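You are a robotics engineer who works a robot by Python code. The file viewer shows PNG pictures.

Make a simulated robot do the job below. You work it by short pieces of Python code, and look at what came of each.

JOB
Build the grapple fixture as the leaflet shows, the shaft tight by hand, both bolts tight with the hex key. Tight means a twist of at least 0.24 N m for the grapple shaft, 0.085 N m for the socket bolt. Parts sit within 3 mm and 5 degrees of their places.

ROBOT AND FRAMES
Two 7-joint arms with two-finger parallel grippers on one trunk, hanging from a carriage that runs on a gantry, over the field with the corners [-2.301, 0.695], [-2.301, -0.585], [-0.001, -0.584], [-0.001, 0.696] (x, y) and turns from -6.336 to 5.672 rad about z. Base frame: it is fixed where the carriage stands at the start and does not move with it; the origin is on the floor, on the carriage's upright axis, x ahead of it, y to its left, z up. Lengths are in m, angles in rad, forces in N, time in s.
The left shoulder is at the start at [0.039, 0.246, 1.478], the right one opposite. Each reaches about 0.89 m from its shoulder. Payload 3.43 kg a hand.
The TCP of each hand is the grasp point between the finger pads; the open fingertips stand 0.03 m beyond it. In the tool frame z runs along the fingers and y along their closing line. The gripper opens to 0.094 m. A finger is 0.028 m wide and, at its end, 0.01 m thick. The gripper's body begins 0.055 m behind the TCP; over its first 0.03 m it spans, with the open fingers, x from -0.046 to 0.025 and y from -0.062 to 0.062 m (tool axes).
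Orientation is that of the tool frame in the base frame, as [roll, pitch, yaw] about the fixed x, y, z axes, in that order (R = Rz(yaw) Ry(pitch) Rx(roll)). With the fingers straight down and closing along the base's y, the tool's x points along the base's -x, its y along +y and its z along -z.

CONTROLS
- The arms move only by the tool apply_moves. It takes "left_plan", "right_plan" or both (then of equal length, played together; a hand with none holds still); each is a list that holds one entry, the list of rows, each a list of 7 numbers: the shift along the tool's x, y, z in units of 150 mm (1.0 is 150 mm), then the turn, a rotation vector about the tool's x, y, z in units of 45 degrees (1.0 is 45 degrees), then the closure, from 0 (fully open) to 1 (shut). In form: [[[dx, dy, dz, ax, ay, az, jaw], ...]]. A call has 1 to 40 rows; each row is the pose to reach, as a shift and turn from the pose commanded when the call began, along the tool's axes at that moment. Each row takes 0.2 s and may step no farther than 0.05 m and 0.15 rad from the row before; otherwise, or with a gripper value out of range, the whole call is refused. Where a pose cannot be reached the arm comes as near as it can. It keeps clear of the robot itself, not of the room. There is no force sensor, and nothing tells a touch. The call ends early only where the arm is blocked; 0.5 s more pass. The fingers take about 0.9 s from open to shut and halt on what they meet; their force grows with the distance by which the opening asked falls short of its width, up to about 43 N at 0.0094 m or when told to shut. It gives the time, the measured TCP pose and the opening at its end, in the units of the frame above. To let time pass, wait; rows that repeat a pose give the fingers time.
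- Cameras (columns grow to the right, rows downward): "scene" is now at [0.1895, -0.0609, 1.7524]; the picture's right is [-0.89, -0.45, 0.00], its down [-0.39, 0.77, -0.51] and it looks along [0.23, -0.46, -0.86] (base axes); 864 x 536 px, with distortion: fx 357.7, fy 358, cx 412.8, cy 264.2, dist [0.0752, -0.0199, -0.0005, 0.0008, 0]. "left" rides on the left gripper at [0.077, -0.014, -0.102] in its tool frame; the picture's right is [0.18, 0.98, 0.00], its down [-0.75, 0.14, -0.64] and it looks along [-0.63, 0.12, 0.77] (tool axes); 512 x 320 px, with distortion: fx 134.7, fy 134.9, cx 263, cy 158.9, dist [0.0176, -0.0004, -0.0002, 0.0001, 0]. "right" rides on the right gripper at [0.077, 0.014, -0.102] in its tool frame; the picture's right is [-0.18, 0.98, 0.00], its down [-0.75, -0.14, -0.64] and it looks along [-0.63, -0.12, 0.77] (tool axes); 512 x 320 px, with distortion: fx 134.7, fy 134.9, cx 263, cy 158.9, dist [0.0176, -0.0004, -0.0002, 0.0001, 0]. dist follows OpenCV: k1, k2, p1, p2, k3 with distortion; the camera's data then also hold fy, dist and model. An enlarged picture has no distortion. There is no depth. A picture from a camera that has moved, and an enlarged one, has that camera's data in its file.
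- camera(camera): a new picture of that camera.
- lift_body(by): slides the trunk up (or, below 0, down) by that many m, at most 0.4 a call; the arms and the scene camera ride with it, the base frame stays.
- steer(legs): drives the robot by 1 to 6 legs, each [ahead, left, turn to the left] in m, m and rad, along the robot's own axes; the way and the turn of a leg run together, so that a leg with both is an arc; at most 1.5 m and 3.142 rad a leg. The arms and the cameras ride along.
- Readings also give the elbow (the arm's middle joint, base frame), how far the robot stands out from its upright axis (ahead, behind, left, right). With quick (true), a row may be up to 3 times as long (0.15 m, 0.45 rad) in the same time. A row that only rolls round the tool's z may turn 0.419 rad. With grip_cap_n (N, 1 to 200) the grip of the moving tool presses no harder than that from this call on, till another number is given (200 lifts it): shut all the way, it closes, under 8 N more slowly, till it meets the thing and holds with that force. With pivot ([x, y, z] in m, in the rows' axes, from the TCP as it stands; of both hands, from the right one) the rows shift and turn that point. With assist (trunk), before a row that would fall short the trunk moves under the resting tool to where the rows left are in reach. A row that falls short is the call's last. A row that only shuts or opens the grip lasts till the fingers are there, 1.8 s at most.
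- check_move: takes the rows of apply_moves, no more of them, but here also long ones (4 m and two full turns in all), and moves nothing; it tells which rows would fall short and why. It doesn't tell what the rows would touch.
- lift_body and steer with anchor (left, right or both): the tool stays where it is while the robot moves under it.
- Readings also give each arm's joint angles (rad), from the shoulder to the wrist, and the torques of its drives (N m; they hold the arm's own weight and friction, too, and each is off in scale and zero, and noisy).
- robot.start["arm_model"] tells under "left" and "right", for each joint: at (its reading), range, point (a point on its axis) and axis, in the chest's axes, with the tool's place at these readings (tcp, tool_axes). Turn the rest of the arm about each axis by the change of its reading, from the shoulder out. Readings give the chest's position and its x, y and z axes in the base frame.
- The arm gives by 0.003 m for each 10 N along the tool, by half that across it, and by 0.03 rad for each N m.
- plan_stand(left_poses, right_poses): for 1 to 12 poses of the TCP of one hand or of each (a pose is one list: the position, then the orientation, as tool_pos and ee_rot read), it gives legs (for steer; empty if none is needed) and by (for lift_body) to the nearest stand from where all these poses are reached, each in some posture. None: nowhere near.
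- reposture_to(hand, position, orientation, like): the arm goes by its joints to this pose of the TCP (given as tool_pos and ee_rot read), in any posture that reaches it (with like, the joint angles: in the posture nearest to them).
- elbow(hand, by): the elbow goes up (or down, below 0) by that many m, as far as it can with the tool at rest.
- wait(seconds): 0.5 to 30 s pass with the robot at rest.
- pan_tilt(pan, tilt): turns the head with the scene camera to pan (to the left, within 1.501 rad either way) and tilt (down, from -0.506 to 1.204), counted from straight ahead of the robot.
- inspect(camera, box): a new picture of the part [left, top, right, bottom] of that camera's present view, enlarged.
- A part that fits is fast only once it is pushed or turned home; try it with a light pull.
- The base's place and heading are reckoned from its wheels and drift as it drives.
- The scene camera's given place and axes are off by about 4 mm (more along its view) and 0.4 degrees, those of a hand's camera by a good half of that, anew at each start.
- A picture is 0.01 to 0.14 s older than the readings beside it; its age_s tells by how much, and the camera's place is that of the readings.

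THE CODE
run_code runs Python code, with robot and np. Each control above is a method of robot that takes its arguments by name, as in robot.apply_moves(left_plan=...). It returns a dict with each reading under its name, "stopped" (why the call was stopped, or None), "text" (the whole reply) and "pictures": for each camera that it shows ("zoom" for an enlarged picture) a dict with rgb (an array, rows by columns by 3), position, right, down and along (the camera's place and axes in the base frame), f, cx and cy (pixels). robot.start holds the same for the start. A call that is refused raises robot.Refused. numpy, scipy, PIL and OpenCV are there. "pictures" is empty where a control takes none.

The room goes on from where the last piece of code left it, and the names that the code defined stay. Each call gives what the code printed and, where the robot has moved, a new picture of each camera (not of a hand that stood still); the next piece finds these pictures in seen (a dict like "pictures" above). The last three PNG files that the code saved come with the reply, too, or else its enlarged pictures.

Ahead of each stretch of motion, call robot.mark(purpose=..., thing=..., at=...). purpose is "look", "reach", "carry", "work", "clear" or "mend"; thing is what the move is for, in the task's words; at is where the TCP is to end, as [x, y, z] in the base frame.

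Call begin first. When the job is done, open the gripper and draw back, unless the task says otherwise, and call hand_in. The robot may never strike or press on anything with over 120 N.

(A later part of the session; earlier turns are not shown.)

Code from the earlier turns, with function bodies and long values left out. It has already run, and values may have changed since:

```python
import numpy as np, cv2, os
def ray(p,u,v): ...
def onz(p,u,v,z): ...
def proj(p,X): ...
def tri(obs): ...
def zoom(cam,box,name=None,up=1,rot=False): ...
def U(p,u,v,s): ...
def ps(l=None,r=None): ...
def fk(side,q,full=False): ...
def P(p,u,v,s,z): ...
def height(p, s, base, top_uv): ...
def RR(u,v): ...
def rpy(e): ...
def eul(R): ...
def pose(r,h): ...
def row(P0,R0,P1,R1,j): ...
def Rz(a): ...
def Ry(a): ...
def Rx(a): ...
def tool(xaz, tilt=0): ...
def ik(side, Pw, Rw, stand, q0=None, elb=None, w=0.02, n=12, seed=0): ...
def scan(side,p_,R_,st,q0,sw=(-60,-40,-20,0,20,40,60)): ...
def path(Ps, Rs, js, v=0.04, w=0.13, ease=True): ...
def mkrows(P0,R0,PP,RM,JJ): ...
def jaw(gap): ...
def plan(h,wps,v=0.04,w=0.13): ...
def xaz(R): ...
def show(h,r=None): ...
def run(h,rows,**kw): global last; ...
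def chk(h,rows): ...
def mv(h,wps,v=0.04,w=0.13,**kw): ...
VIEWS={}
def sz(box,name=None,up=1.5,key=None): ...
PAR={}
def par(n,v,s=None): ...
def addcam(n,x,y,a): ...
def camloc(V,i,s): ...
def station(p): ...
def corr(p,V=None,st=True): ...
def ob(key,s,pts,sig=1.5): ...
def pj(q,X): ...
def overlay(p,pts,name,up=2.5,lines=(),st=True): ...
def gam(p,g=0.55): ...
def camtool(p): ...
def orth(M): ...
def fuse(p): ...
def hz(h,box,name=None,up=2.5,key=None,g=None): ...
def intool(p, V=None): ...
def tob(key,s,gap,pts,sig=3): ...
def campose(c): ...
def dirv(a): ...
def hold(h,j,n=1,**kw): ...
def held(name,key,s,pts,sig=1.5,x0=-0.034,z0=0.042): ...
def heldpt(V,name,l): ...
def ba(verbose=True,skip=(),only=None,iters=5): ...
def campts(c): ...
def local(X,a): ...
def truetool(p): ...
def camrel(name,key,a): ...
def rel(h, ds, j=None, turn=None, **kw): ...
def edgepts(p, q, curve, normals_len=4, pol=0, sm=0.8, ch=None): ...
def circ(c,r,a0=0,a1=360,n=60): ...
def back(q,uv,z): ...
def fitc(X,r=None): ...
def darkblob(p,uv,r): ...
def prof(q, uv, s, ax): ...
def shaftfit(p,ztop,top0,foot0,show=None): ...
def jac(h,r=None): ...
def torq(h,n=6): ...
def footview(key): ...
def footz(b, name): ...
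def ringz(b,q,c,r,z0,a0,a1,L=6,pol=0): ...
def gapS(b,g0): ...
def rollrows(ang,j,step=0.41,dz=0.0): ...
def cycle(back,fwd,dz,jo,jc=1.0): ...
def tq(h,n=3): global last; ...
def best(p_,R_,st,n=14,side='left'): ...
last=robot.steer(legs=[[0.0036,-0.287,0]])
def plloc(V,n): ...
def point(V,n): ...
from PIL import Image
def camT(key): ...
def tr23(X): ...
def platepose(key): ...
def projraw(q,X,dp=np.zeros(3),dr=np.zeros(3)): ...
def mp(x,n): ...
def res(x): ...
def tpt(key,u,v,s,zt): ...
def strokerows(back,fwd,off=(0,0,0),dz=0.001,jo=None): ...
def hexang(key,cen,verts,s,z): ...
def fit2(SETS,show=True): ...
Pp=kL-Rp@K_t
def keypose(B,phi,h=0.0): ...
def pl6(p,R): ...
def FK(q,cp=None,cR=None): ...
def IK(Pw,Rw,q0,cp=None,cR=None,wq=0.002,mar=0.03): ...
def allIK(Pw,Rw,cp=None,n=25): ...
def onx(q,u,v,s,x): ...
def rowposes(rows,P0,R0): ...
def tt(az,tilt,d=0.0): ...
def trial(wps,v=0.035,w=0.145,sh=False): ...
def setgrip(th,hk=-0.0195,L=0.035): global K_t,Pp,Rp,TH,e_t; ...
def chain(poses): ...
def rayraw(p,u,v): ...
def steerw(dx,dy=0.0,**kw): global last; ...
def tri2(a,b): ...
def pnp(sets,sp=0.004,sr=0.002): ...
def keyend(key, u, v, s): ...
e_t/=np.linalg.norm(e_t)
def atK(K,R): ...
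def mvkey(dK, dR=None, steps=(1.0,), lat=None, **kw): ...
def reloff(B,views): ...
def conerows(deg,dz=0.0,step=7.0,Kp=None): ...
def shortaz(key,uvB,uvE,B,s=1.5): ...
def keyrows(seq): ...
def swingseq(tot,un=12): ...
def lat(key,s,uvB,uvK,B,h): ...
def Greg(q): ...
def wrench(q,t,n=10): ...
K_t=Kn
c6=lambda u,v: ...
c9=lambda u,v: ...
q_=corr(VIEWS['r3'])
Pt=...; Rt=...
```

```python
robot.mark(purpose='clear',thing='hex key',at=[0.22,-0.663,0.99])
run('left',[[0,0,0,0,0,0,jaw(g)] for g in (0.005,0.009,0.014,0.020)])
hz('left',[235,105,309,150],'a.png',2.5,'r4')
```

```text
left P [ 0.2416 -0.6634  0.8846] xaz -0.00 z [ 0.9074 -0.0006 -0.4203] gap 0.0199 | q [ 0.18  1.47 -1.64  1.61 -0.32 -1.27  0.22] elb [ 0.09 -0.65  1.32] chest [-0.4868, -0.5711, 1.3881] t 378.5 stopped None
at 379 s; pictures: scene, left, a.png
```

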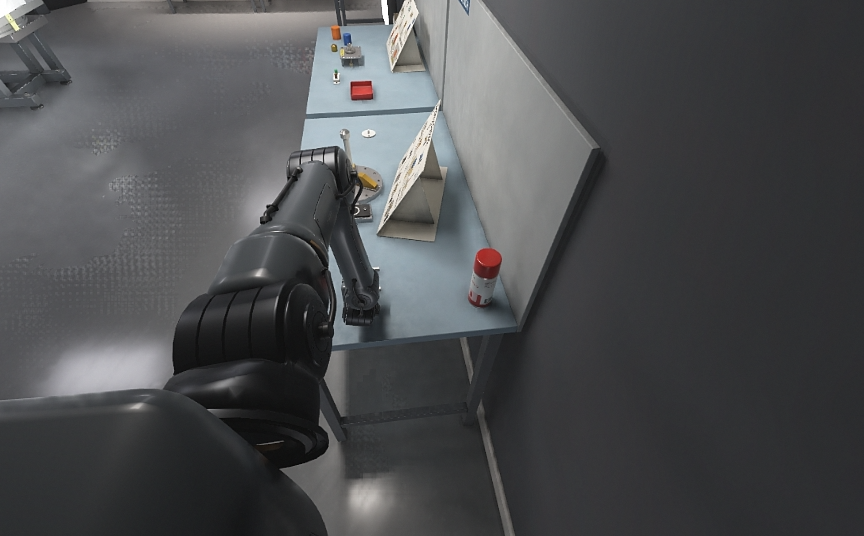

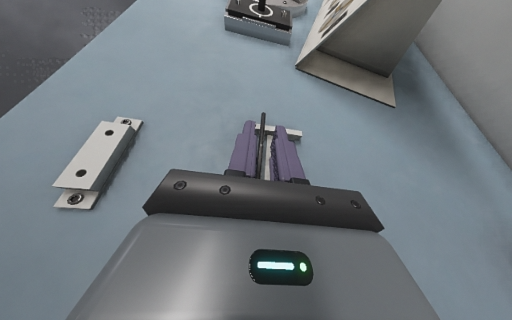

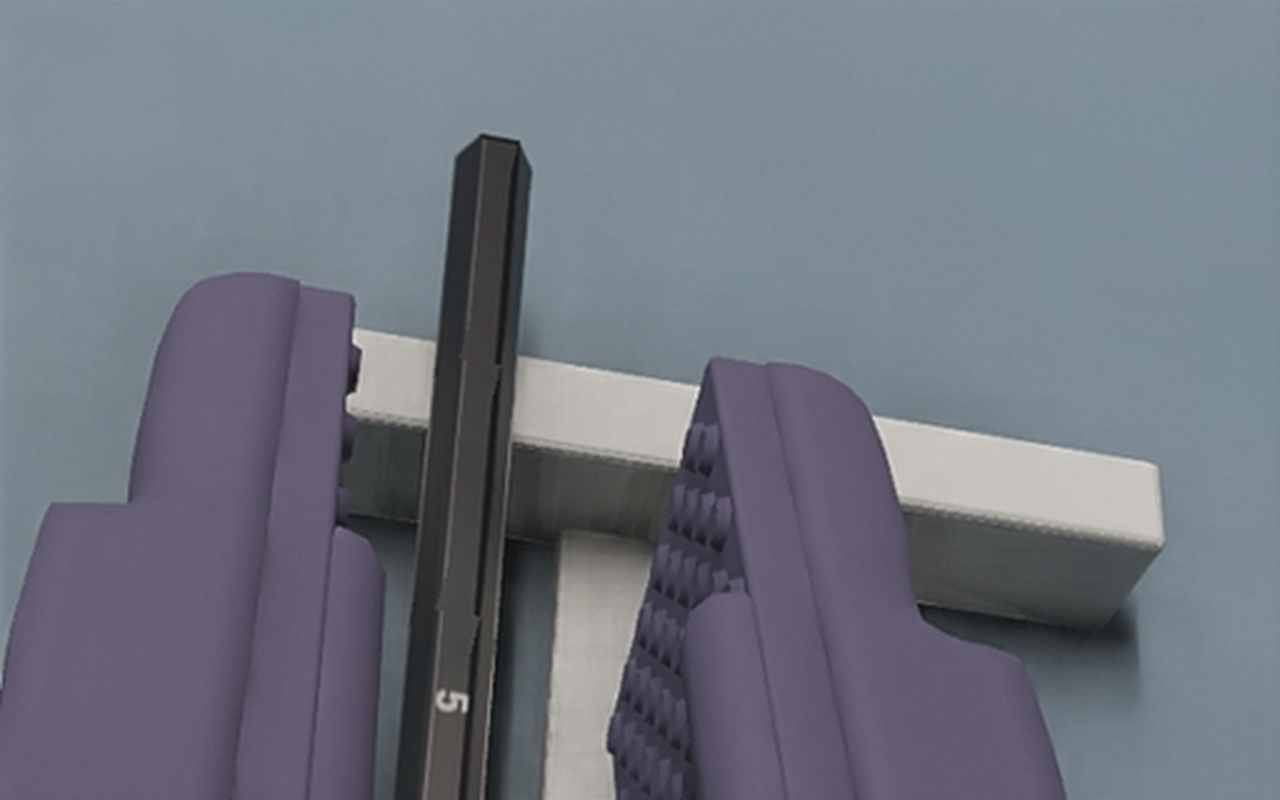

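```python
P0,R0=pose(last,'left')
end=np.array([0.17,-0.60,1.06])
rows,ok=trial([(P0+[0,0,0.03],R0,jaw(0.024)),(P0+[-0.025,0.015,0.09],tool(0,60),0.3),(end,tool(0,50),0.0)],sh=True)
```

```text
7 rows: every row is in reach
7 every row is in reach
[ 0.242 -0.663  0.906] [ 0.19  1.53 -1.63  1.68 -0.35 -1.28  0.24] 0.0
[ 0.236 -0.66   0.939] [ 0.19  1.64 -1.62  1.81 -0.34 -1.27  0.22] 0.0
[ 0.219 -0.65   0.969] [ 0.17  1.76 -1.61  1.96 -0.3  -1.25  0.2 ] 0.0
[ 0.205 -0.639  0.998] [ 0.11  1.87 -1.6   2.08 -0.2  -1.21  0.15] 0.0
[ 0.19  -0.624  1.026] [ 0.02  1.99 -1.6   2.2  -0.04 -1.15  0.07] 0.0
[ 0.177 -0.609  1.049] [-0.07  2.08 -1.64  2.28  0.15 -1.09 -0.03] 0.0
[ 0.17 -0.6   1.06] [-0.11  2.12 -1.67  2.32  0.27 -1.06 -0.09] 0.0
at 379 s; pictures: scene
```

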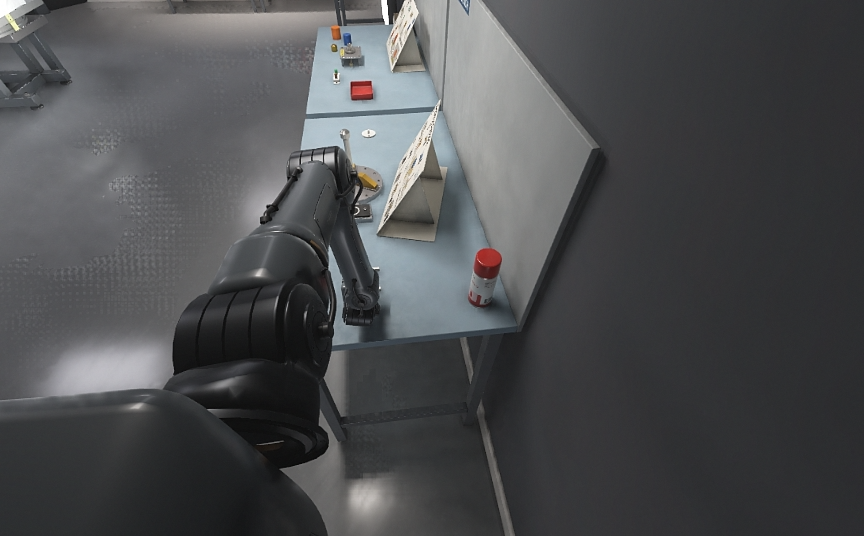

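```python
robot.mark(purpose='clear',thing='hex key',at=[float(v) for v in end])
run('left',rows)
q_=last['pictures']['left'] if last.get('pictures') and 'left' in last['pictures'] else None
sz([315,120,410,300],'b.png',1.5,'f0s')
hz('left',[220,0,350,100],'a.png',2.5,'f1')
hz('left',[255,90,355,180],'c.png',2.5,'f2')
```

```text
left P [ 0.1702 -0.6001  1.0593] xaz 0.00 z [ 0.765  -0.0026 -0.6441] gap 0.0939 | q [-0.1   2.12 -1.68  2.31  0.28 -1.05 -0.1 ] elb [ 0.06 -0.65  1.54] chest [-0.4866, -0.5699, 1.3876] t 380.4 stopped None
at 380 s; pictures: scene, left, b.png, a.png, c.png
```

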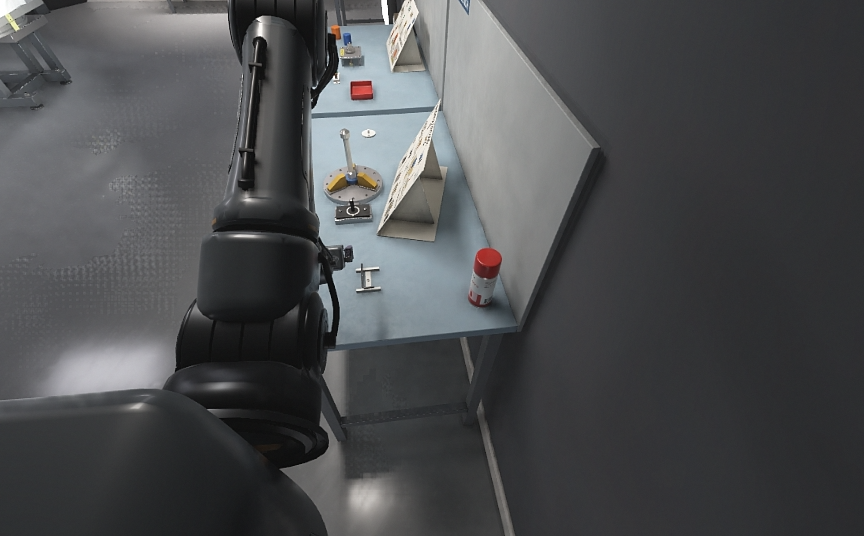

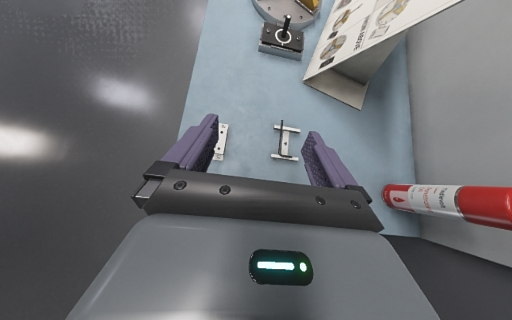

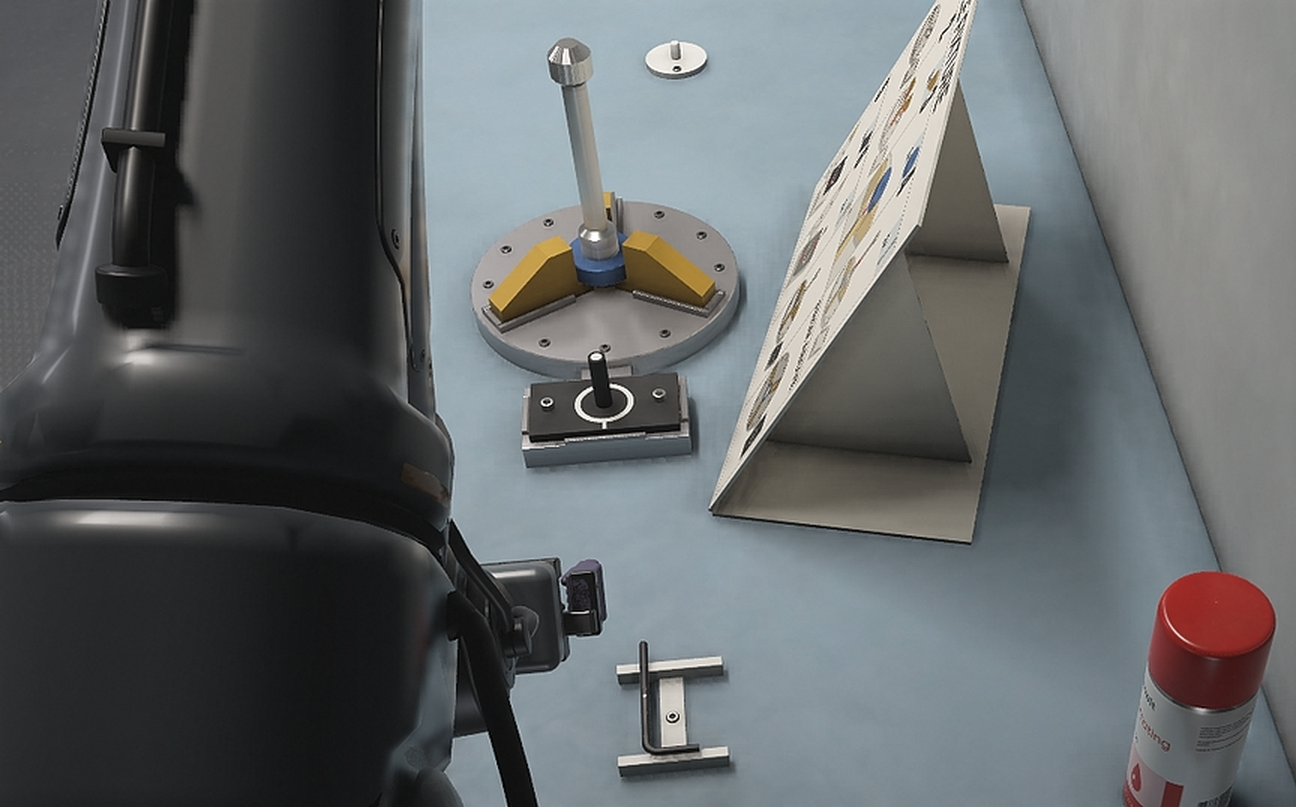

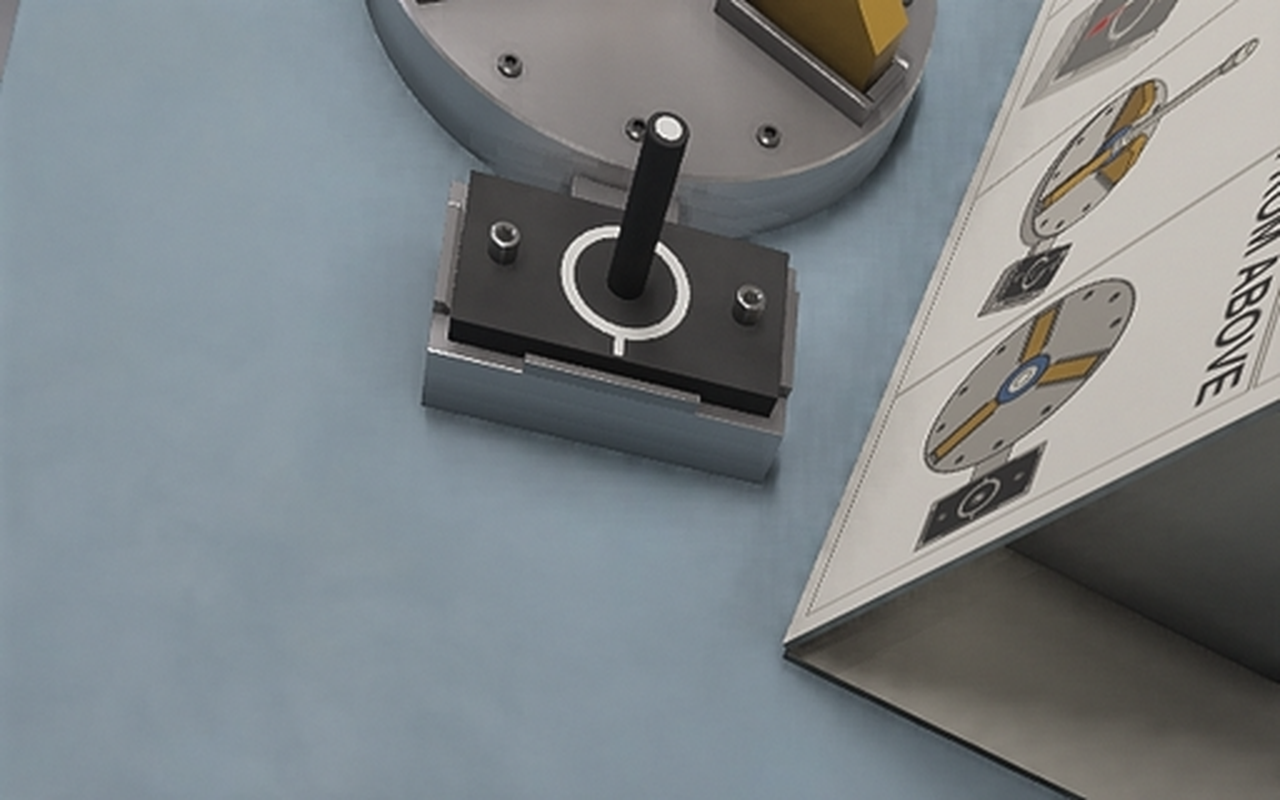

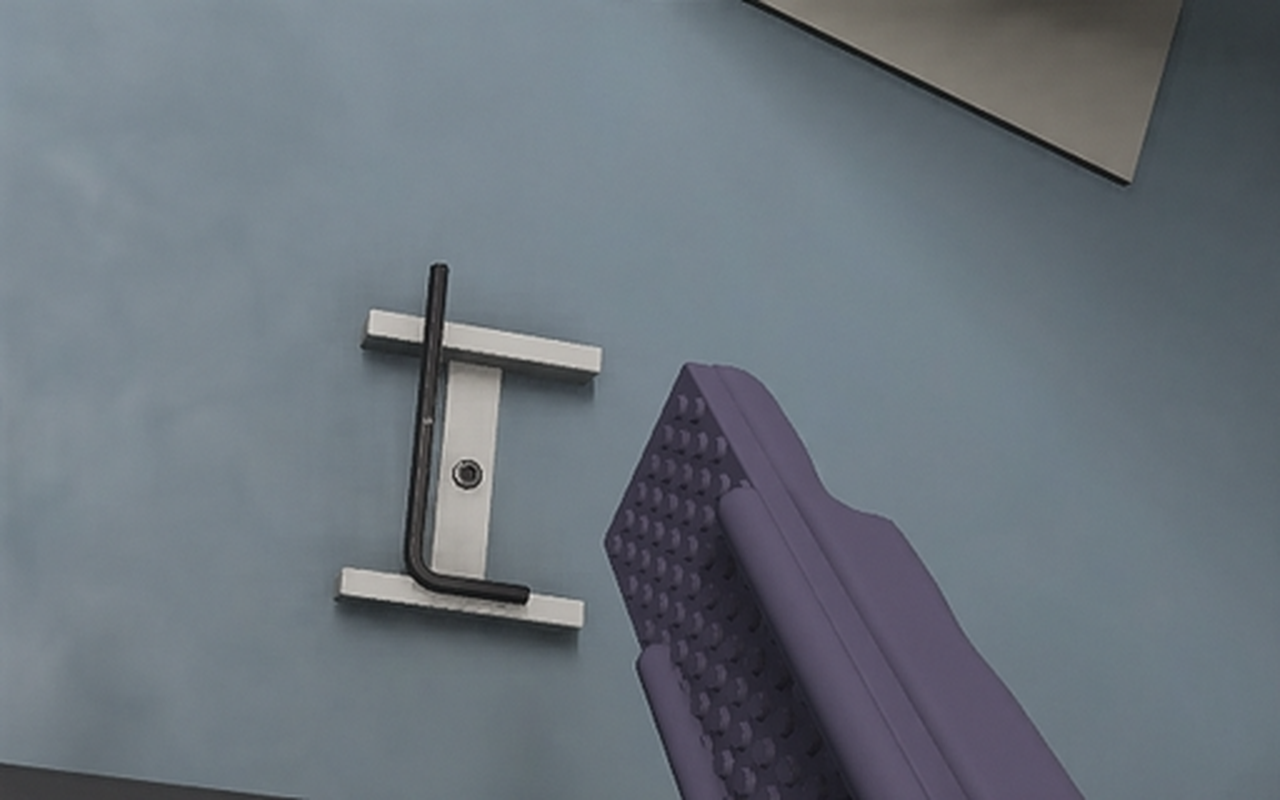

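```python
sz([320,160,386,206],'a.png',1.5)
sz([330,195,376,226],'b.png',1.5)
print(last['left_finger_gap'],last['right_finger_gap'],pose(last,'right')[0])
```

```text
0.0939 0.0939 [-0.8403 -0.8716  1.0554]
at 380 s; pictures: a.png, b.png
```

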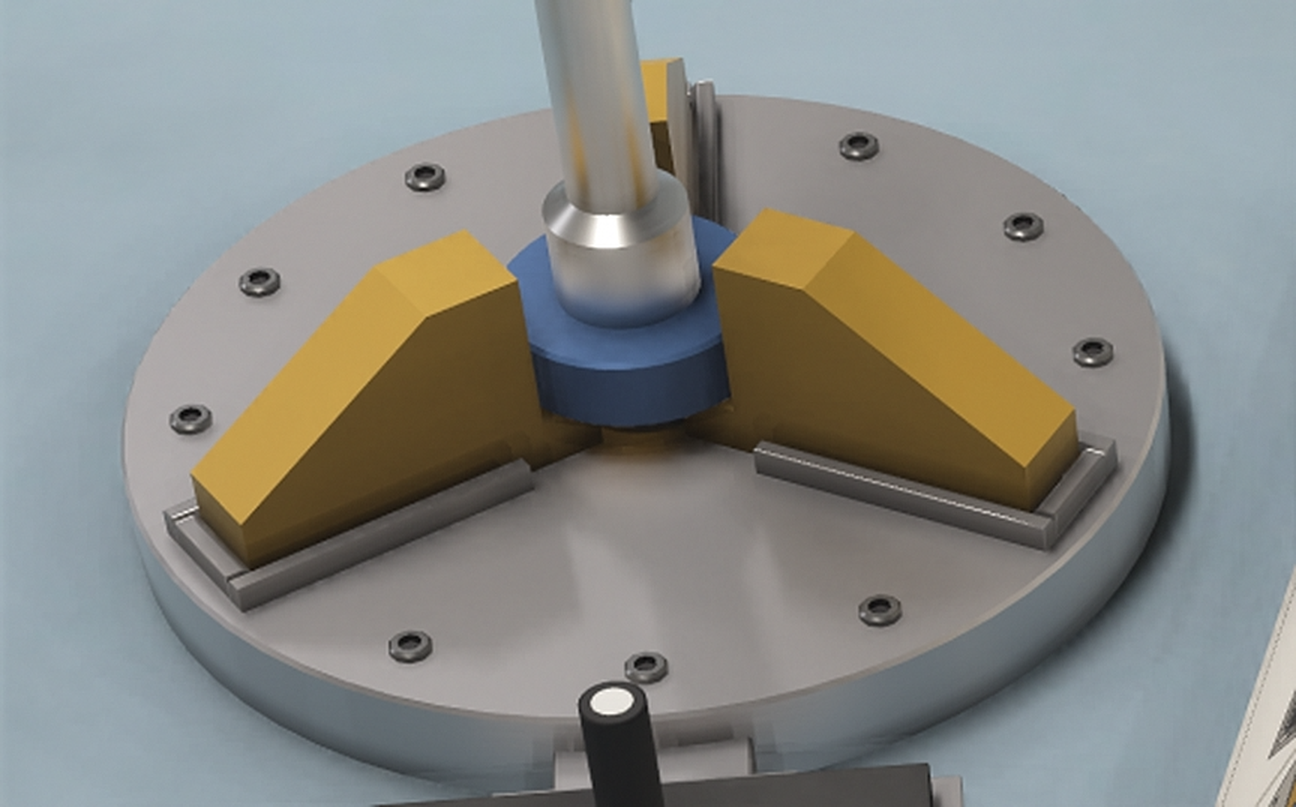

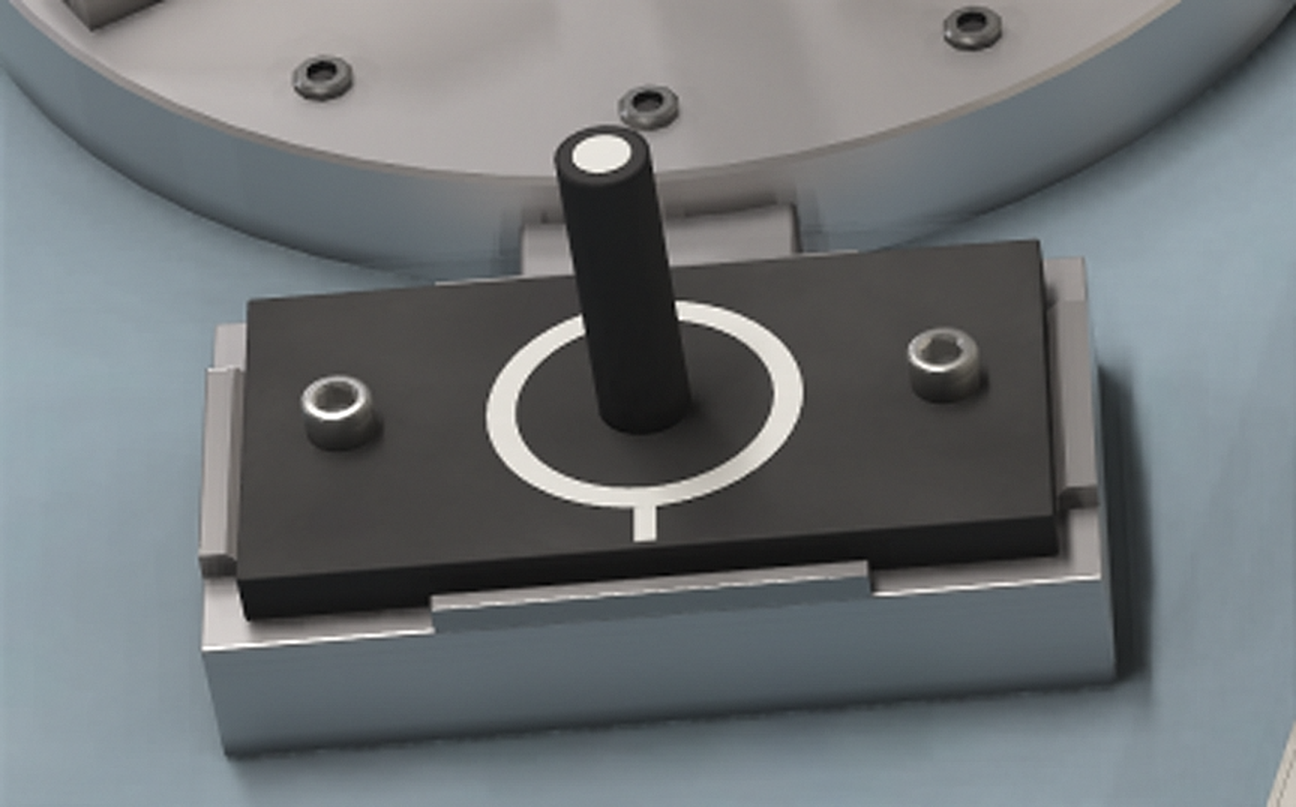

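Request:
hand_in()

```text
Handed in.
```

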